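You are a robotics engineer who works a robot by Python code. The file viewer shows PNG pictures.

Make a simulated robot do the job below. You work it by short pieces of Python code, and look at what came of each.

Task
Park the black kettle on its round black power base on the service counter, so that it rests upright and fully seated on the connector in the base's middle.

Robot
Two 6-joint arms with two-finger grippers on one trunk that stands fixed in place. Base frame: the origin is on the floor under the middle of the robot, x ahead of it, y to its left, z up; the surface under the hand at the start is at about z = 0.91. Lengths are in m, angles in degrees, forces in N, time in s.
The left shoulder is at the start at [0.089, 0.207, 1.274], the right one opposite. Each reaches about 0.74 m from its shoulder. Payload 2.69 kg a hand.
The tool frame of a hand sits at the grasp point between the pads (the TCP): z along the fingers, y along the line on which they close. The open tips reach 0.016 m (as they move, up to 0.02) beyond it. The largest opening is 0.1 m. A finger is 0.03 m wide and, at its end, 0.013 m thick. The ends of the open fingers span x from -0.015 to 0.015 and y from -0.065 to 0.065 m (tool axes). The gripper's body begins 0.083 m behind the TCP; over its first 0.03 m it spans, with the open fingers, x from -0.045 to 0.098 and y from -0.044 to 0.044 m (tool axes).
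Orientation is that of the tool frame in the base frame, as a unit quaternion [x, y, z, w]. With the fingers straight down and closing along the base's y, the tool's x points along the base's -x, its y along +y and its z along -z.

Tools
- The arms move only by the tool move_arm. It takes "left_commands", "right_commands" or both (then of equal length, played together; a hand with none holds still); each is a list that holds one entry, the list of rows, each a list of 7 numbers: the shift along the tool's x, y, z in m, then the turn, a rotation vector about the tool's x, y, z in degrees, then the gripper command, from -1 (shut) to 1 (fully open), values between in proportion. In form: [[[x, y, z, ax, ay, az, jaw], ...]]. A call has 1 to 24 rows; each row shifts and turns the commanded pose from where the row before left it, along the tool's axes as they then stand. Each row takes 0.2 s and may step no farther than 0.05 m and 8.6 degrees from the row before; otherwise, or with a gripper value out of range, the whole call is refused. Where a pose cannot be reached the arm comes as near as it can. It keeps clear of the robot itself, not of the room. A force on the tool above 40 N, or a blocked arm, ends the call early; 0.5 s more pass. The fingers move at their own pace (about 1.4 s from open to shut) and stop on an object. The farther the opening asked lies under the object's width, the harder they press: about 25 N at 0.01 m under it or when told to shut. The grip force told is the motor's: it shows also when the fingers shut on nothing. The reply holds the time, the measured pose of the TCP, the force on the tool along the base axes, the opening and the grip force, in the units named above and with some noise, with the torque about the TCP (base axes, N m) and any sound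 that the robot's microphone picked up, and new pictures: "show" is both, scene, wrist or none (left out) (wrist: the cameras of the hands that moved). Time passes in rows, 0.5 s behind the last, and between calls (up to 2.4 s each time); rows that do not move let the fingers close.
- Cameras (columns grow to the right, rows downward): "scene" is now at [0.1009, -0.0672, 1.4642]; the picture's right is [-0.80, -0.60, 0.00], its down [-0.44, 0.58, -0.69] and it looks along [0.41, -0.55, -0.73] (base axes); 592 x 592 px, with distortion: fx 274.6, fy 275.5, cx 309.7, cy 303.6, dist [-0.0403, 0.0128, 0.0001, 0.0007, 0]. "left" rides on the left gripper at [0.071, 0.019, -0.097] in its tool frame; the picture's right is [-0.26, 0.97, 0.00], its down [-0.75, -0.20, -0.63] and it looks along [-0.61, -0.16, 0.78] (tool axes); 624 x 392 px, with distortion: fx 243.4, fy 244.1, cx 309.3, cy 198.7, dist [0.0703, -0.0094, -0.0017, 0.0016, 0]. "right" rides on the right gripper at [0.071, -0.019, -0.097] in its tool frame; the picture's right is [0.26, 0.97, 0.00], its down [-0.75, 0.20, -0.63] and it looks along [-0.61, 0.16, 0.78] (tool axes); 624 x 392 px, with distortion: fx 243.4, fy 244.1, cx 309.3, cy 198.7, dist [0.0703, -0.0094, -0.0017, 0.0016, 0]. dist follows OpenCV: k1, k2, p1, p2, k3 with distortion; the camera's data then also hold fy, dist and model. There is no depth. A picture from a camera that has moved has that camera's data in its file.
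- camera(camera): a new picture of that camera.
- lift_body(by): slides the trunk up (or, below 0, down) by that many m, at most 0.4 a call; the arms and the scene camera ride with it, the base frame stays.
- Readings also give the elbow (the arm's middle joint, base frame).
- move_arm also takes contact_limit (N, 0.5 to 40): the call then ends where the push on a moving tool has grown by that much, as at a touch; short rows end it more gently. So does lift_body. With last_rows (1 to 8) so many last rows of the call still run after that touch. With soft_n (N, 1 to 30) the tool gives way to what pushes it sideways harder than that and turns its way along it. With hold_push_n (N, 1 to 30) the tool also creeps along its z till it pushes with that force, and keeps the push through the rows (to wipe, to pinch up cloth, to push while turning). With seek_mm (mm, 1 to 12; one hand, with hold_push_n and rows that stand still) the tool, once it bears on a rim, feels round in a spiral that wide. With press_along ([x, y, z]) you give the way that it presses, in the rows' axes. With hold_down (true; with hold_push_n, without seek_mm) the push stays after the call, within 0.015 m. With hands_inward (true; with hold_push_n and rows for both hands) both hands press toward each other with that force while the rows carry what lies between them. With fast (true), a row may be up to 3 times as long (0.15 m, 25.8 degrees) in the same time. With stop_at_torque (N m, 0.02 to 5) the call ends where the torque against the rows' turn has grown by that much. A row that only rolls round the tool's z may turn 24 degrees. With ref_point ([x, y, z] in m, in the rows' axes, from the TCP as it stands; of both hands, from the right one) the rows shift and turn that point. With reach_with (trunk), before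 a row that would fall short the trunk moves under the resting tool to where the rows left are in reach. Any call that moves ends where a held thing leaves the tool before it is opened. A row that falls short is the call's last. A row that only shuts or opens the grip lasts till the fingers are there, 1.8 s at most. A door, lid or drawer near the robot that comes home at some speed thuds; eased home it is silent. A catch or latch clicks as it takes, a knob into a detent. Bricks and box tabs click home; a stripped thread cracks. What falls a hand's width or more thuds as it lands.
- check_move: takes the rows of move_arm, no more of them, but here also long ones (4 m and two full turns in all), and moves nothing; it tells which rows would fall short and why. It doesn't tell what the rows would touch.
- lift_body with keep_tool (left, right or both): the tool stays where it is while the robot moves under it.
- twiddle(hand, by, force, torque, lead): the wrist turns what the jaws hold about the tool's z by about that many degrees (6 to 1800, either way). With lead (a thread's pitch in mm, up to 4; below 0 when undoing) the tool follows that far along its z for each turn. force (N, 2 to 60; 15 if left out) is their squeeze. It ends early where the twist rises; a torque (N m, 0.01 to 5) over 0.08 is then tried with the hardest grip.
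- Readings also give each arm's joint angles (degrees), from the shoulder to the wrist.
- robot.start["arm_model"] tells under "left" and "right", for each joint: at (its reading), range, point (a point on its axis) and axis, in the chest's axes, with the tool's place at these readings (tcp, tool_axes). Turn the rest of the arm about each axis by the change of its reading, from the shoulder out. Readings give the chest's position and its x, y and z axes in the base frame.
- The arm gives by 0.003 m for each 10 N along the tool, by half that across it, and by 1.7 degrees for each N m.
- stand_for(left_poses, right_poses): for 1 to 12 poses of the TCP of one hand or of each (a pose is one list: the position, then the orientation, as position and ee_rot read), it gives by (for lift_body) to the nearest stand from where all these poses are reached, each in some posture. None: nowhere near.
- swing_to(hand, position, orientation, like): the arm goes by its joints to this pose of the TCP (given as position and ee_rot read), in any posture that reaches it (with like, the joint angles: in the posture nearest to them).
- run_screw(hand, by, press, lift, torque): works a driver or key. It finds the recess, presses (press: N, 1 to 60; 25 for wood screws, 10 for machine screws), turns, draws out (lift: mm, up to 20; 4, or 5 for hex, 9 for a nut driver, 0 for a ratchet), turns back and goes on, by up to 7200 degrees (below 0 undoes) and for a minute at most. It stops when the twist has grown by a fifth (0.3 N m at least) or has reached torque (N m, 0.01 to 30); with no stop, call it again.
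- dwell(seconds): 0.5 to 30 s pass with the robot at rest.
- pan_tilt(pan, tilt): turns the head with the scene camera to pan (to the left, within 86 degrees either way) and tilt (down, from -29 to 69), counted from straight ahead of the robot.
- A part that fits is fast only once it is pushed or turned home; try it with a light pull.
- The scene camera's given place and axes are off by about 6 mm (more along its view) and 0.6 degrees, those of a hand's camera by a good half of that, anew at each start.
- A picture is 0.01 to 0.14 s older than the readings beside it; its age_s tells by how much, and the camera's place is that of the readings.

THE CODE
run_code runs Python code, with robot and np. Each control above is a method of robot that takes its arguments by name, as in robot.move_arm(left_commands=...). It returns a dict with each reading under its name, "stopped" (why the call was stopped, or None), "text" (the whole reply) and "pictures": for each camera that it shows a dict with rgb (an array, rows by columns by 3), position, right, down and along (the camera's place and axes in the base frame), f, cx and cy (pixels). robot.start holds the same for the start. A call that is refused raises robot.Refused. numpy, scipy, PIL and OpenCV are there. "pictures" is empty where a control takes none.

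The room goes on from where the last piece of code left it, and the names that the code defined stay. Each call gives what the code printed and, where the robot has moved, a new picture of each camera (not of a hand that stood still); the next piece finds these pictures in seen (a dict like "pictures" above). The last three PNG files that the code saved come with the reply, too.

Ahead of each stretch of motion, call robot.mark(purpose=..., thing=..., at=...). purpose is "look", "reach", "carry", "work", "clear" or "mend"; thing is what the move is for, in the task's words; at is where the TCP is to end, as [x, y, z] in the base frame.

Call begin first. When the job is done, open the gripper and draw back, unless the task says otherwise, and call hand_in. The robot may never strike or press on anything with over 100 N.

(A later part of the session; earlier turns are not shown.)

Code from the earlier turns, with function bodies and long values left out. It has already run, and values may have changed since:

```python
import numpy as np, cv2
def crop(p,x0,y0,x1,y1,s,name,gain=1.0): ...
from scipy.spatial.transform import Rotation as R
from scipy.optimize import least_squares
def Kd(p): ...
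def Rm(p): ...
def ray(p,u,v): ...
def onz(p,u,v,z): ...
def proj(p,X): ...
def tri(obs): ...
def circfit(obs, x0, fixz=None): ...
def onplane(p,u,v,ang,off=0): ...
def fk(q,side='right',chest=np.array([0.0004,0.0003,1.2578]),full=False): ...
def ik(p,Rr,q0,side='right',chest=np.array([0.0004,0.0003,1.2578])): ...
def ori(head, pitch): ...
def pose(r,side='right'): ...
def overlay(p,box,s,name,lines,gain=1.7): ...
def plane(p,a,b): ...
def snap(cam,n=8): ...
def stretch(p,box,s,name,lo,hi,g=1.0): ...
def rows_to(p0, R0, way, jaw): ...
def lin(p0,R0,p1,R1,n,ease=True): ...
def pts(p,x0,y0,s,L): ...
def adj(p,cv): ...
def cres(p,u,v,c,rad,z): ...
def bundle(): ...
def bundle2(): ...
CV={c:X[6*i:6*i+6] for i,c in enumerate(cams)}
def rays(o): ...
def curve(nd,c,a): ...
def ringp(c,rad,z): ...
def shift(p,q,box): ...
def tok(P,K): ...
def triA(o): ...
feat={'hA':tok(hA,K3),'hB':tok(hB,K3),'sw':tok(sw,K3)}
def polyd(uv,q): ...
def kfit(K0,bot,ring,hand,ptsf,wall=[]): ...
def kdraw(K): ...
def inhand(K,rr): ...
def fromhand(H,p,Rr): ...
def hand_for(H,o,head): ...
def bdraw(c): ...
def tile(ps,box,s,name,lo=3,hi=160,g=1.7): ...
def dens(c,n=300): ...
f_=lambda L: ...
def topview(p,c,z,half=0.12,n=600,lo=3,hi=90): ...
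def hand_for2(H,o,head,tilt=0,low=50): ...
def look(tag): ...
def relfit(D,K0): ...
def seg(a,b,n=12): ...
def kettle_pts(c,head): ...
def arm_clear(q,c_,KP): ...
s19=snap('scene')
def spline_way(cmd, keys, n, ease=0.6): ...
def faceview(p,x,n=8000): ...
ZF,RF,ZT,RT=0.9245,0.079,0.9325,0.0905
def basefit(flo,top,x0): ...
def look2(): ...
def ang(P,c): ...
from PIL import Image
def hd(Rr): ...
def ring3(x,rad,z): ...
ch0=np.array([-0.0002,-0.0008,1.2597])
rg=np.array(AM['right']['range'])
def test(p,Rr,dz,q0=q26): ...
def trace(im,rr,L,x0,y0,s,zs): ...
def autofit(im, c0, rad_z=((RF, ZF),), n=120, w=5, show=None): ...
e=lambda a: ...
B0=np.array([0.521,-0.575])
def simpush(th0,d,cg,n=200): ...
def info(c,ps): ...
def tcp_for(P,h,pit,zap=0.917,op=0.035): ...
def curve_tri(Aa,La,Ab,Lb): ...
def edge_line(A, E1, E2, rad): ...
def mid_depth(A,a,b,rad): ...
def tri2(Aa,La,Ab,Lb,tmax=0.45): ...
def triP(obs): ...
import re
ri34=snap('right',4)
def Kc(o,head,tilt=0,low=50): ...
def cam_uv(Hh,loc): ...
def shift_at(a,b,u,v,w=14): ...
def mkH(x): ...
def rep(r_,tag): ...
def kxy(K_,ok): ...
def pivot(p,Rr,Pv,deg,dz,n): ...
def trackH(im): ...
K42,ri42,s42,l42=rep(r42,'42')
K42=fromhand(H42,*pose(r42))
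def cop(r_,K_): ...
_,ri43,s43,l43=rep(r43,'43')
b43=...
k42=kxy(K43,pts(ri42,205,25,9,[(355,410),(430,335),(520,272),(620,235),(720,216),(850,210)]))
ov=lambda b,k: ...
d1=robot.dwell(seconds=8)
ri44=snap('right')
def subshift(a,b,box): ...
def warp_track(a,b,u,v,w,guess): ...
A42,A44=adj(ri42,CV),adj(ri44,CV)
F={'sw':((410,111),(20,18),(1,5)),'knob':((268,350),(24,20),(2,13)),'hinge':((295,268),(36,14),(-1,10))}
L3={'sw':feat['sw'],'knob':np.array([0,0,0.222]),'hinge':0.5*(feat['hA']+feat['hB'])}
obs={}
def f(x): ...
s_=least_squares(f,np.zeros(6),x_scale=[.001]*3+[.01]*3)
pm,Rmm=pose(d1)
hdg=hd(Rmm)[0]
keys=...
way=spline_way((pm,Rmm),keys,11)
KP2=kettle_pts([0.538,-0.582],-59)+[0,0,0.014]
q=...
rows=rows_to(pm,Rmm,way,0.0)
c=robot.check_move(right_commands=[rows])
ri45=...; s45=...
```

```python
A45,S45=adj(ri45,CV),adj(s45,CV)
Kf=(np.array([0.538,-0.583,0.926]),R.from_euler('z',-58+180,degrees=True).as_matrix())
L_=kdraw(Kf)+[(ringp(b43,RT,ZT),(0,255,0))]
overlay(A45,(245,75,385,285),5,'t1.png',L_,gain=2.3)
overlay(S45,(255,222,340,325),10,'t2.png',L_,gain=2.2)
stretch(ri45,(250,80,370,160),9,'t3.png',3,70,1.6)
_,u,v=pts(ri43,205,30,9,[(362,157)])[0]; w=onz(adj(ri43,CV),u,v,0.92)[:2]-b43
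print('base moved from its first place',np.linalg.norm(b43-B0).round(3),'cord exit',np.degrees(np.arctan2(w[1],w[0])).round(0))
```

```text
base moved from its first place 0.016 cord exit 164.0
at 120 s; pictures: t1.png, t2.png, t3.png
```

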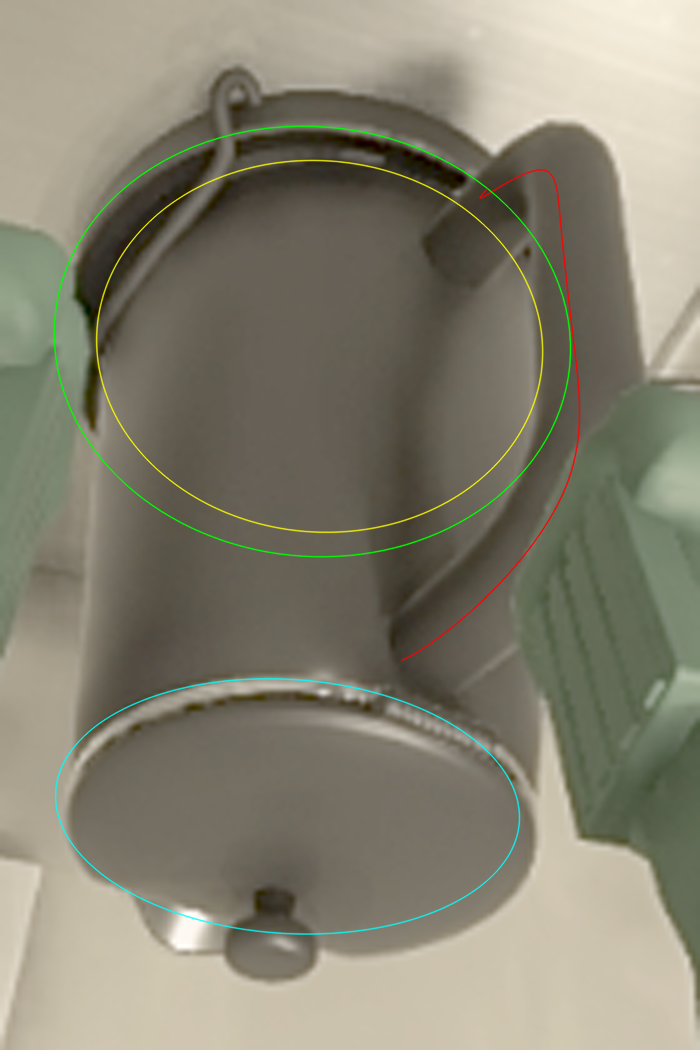

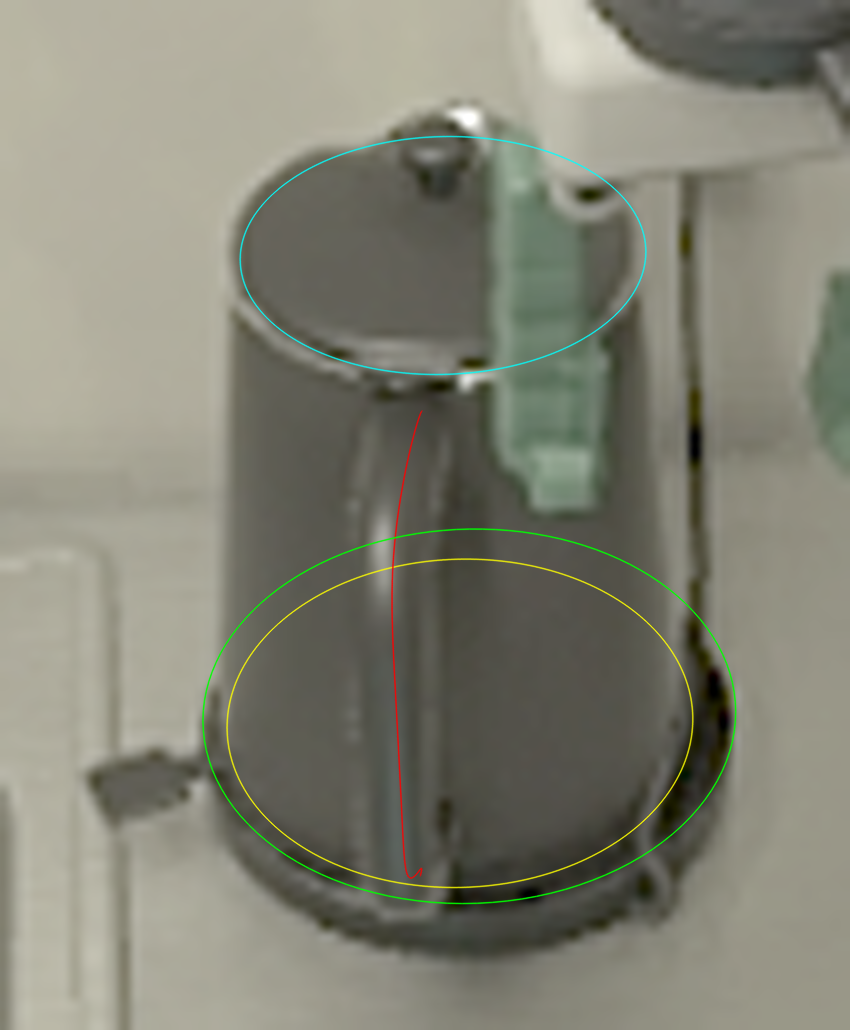

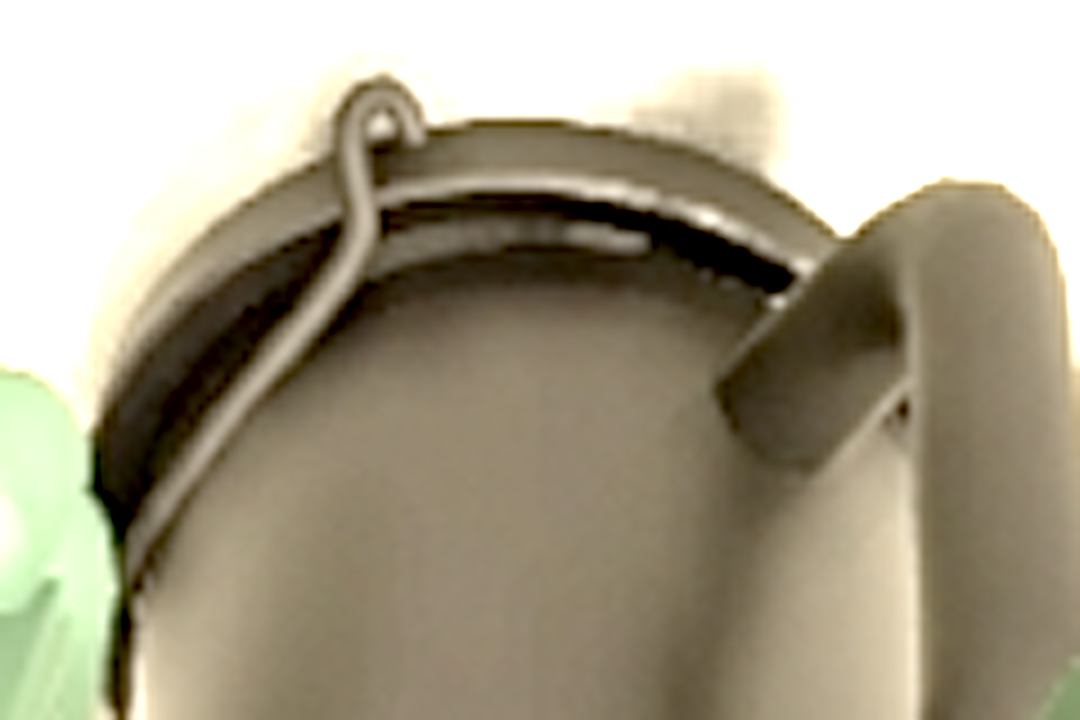

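```python
from scipy.ndimage import map_coordinates
def edge_row(p,v,u0,u1,rising):
    us=np.arange(u0,u1,0.05); g=map_coordinates(p['rgbf'].mean(2),[np.full_like(us,v),us],order=3); d=np.gradient(g)*(1 if rising else -1); return us[d.argmax()]
def wall_res(A,c,tl,u,v):
    # distance of the pixel's ray from the kettle's axis, less the wall's radius there
    o_=np.array(A['position']); r_=ray(A,u,v); a=np.array([tl[0],tl[1],1.]); a/=np.linalg.norm(a); b=np.r_[c,0.926]
    n=np.cross(r_,a); n/=np.linalg.norm(n); d=(o_-b)@n
    tt2=np.linalg.lstsq(np.stack([r_,-a],1),b-o_,rcond=None)[0]; return d,tt2[1]
rowsL=[(v,edge_row(s45,v,275,281,False)) for v in range(256,290,3)]
rowsR=[(v,edge_row(s45,v,316.5+(v-256)*0.13,320.3+(v-256)*0.13,True)) for v in range(256,282,3)]
dL=np.array([wall_res(S45,b43,(0,0),u,v) for v,u in rowsL]); dR_=np.array([wall_res(S45,b43,(0,0),u,v) for v,u in rowsR])
pL,pR=np.polyfit(dL[:,1],dL[:,0],1),np.polyfit(dR_[:,1],dR_[:,0],1)
print(dL.round(4).T,dR_.round(4).T); print('kettle axis lateral at h=0.03, 0.1:',[(np.polyval(pL,h)+np.polyval(pR,h))/2 for h in(0.03,0.1)],'lean deg',np.degrees((pL[0]+pR[0])/2))
uL=min(edge_row(s45,v,272.5,277,False) for v in(292,293,294)); uR=max(edge_row(s45,v,326,331,True) for v in(292,293,294,295))
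bL,bR=wall_res(S45,b43,(0,0),uL,293),wall_res(S45,b43,(0,0),uR,294); print('base edges',uL,uR,bL,bR,'base lateral',(bL[0]+bR[0])/2)
```

```text
[[-0.068  -0.0691 -0.0702 -0.0712 -0.0723 -0.0735 -0.0757 -0.0774 -0.0786
  -0.0799 -0.0814 -0.0828]
 [ 0.1646  0.1537  0.1427  0.1314  0.1199  0.1082  0.0965  0.0845  0.0721
   0.0595  0.0467  0.0336]] [[0.0571 0.0579 0.0581 0.0584 0.0606 0.062  0.0626 0.0657 0.0663]
 [0.1586 0.1475 0.1361 0.1245 0.1129 0.1009 0.0887 0.0765 0.0637]]
kettle axis lateral at h=0.03, 0.1: [np.float64(-0.006940384037577463), np.float64(-0.006459751675684727)] lean deg 0.39340294048368857
base edges 274.55000000000047 327.60000000000036 (np.float64(-0.09067844704799251), np.float64(0.01748278271947823)) (np.float64(0.08911344614190546), np.float64(0.004235436324146325)) base lateral -0.0007825004530435248
at 120 s; pictures: none, as the robot has not moved
```

```python
for k in range(27,46):
    r_=globals().get('r%d'%k)
    if r_: 
        ex=[l for l in r_['text'].split('\n') if not re.match(r'(time_s|left_|right_|right joints|trunk|chest|head)',l)]
        if ex: print(k,ex)
im=np.concatenate([s19['rgb'],s45['rgb']],1); Image.fromarray((255*(im/255.)**0.75).astype(np.uint8)).resize((1776,888),Image.LANCZOS).save('t1.png')
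a_=lambda p,b:cv2.resize((np.clip(p['rgbf'][b[1]:b[3],b[0]:b[2]]/110,0,1)**0.6*255).astype(np.uint8),None,fx=6,fy=6,interpolation=cv2.INTER_CUBIC)
Image.fromarray(np.concatenate([a_(ri34,(360,80,445,145)),a_(ri44,(362,84,447,149))],1)).save('t2.png')
```

```text
38 ["stopped in row 7 (right hand): the force on the tool changed by as much as was asked; the commanded pose now lies on the row's line, as far along as the tool got"]
at 120 s; pictures: t1.png, t2.png
```

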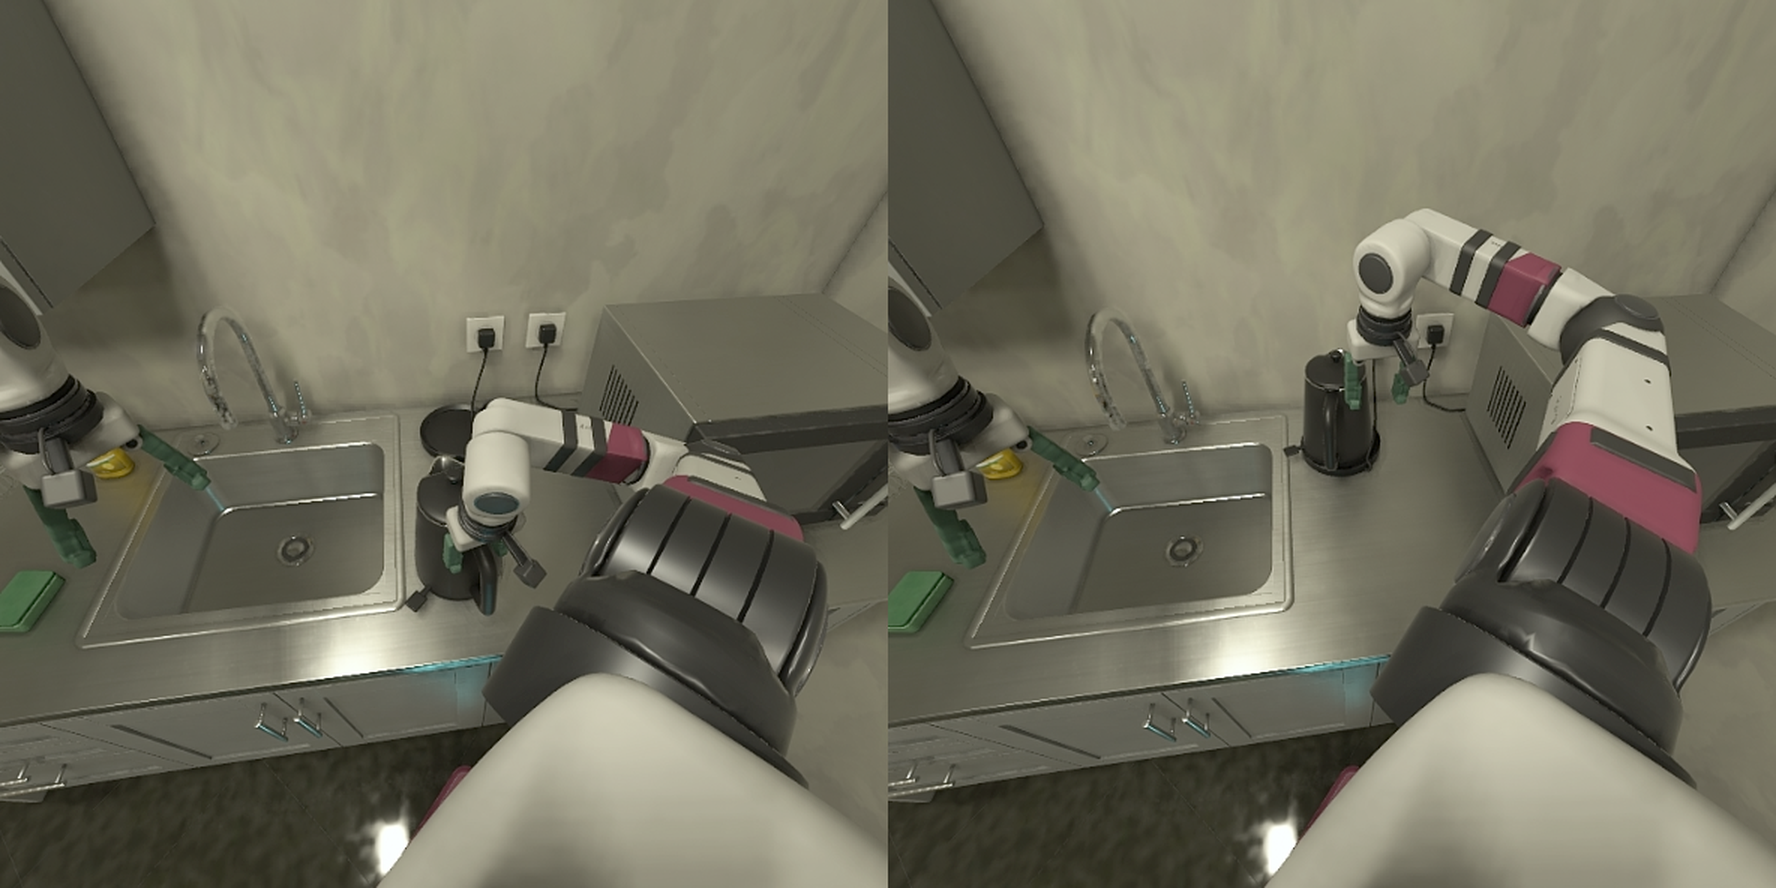

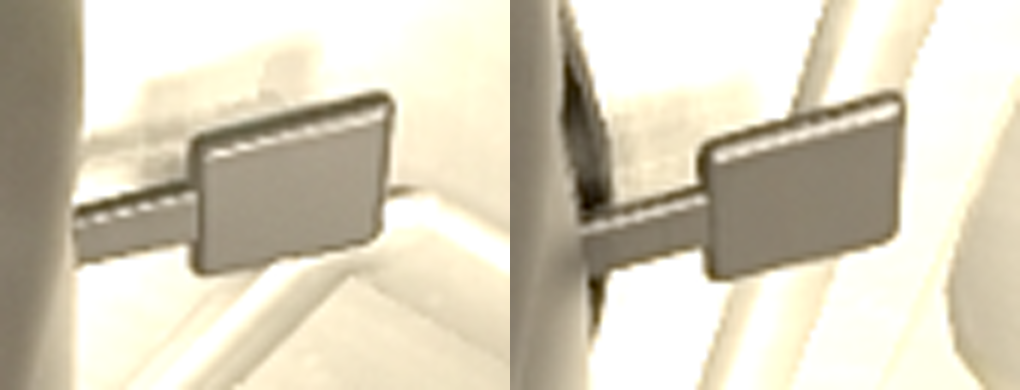

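Request:
hand_in()

```text
Handed in.
```

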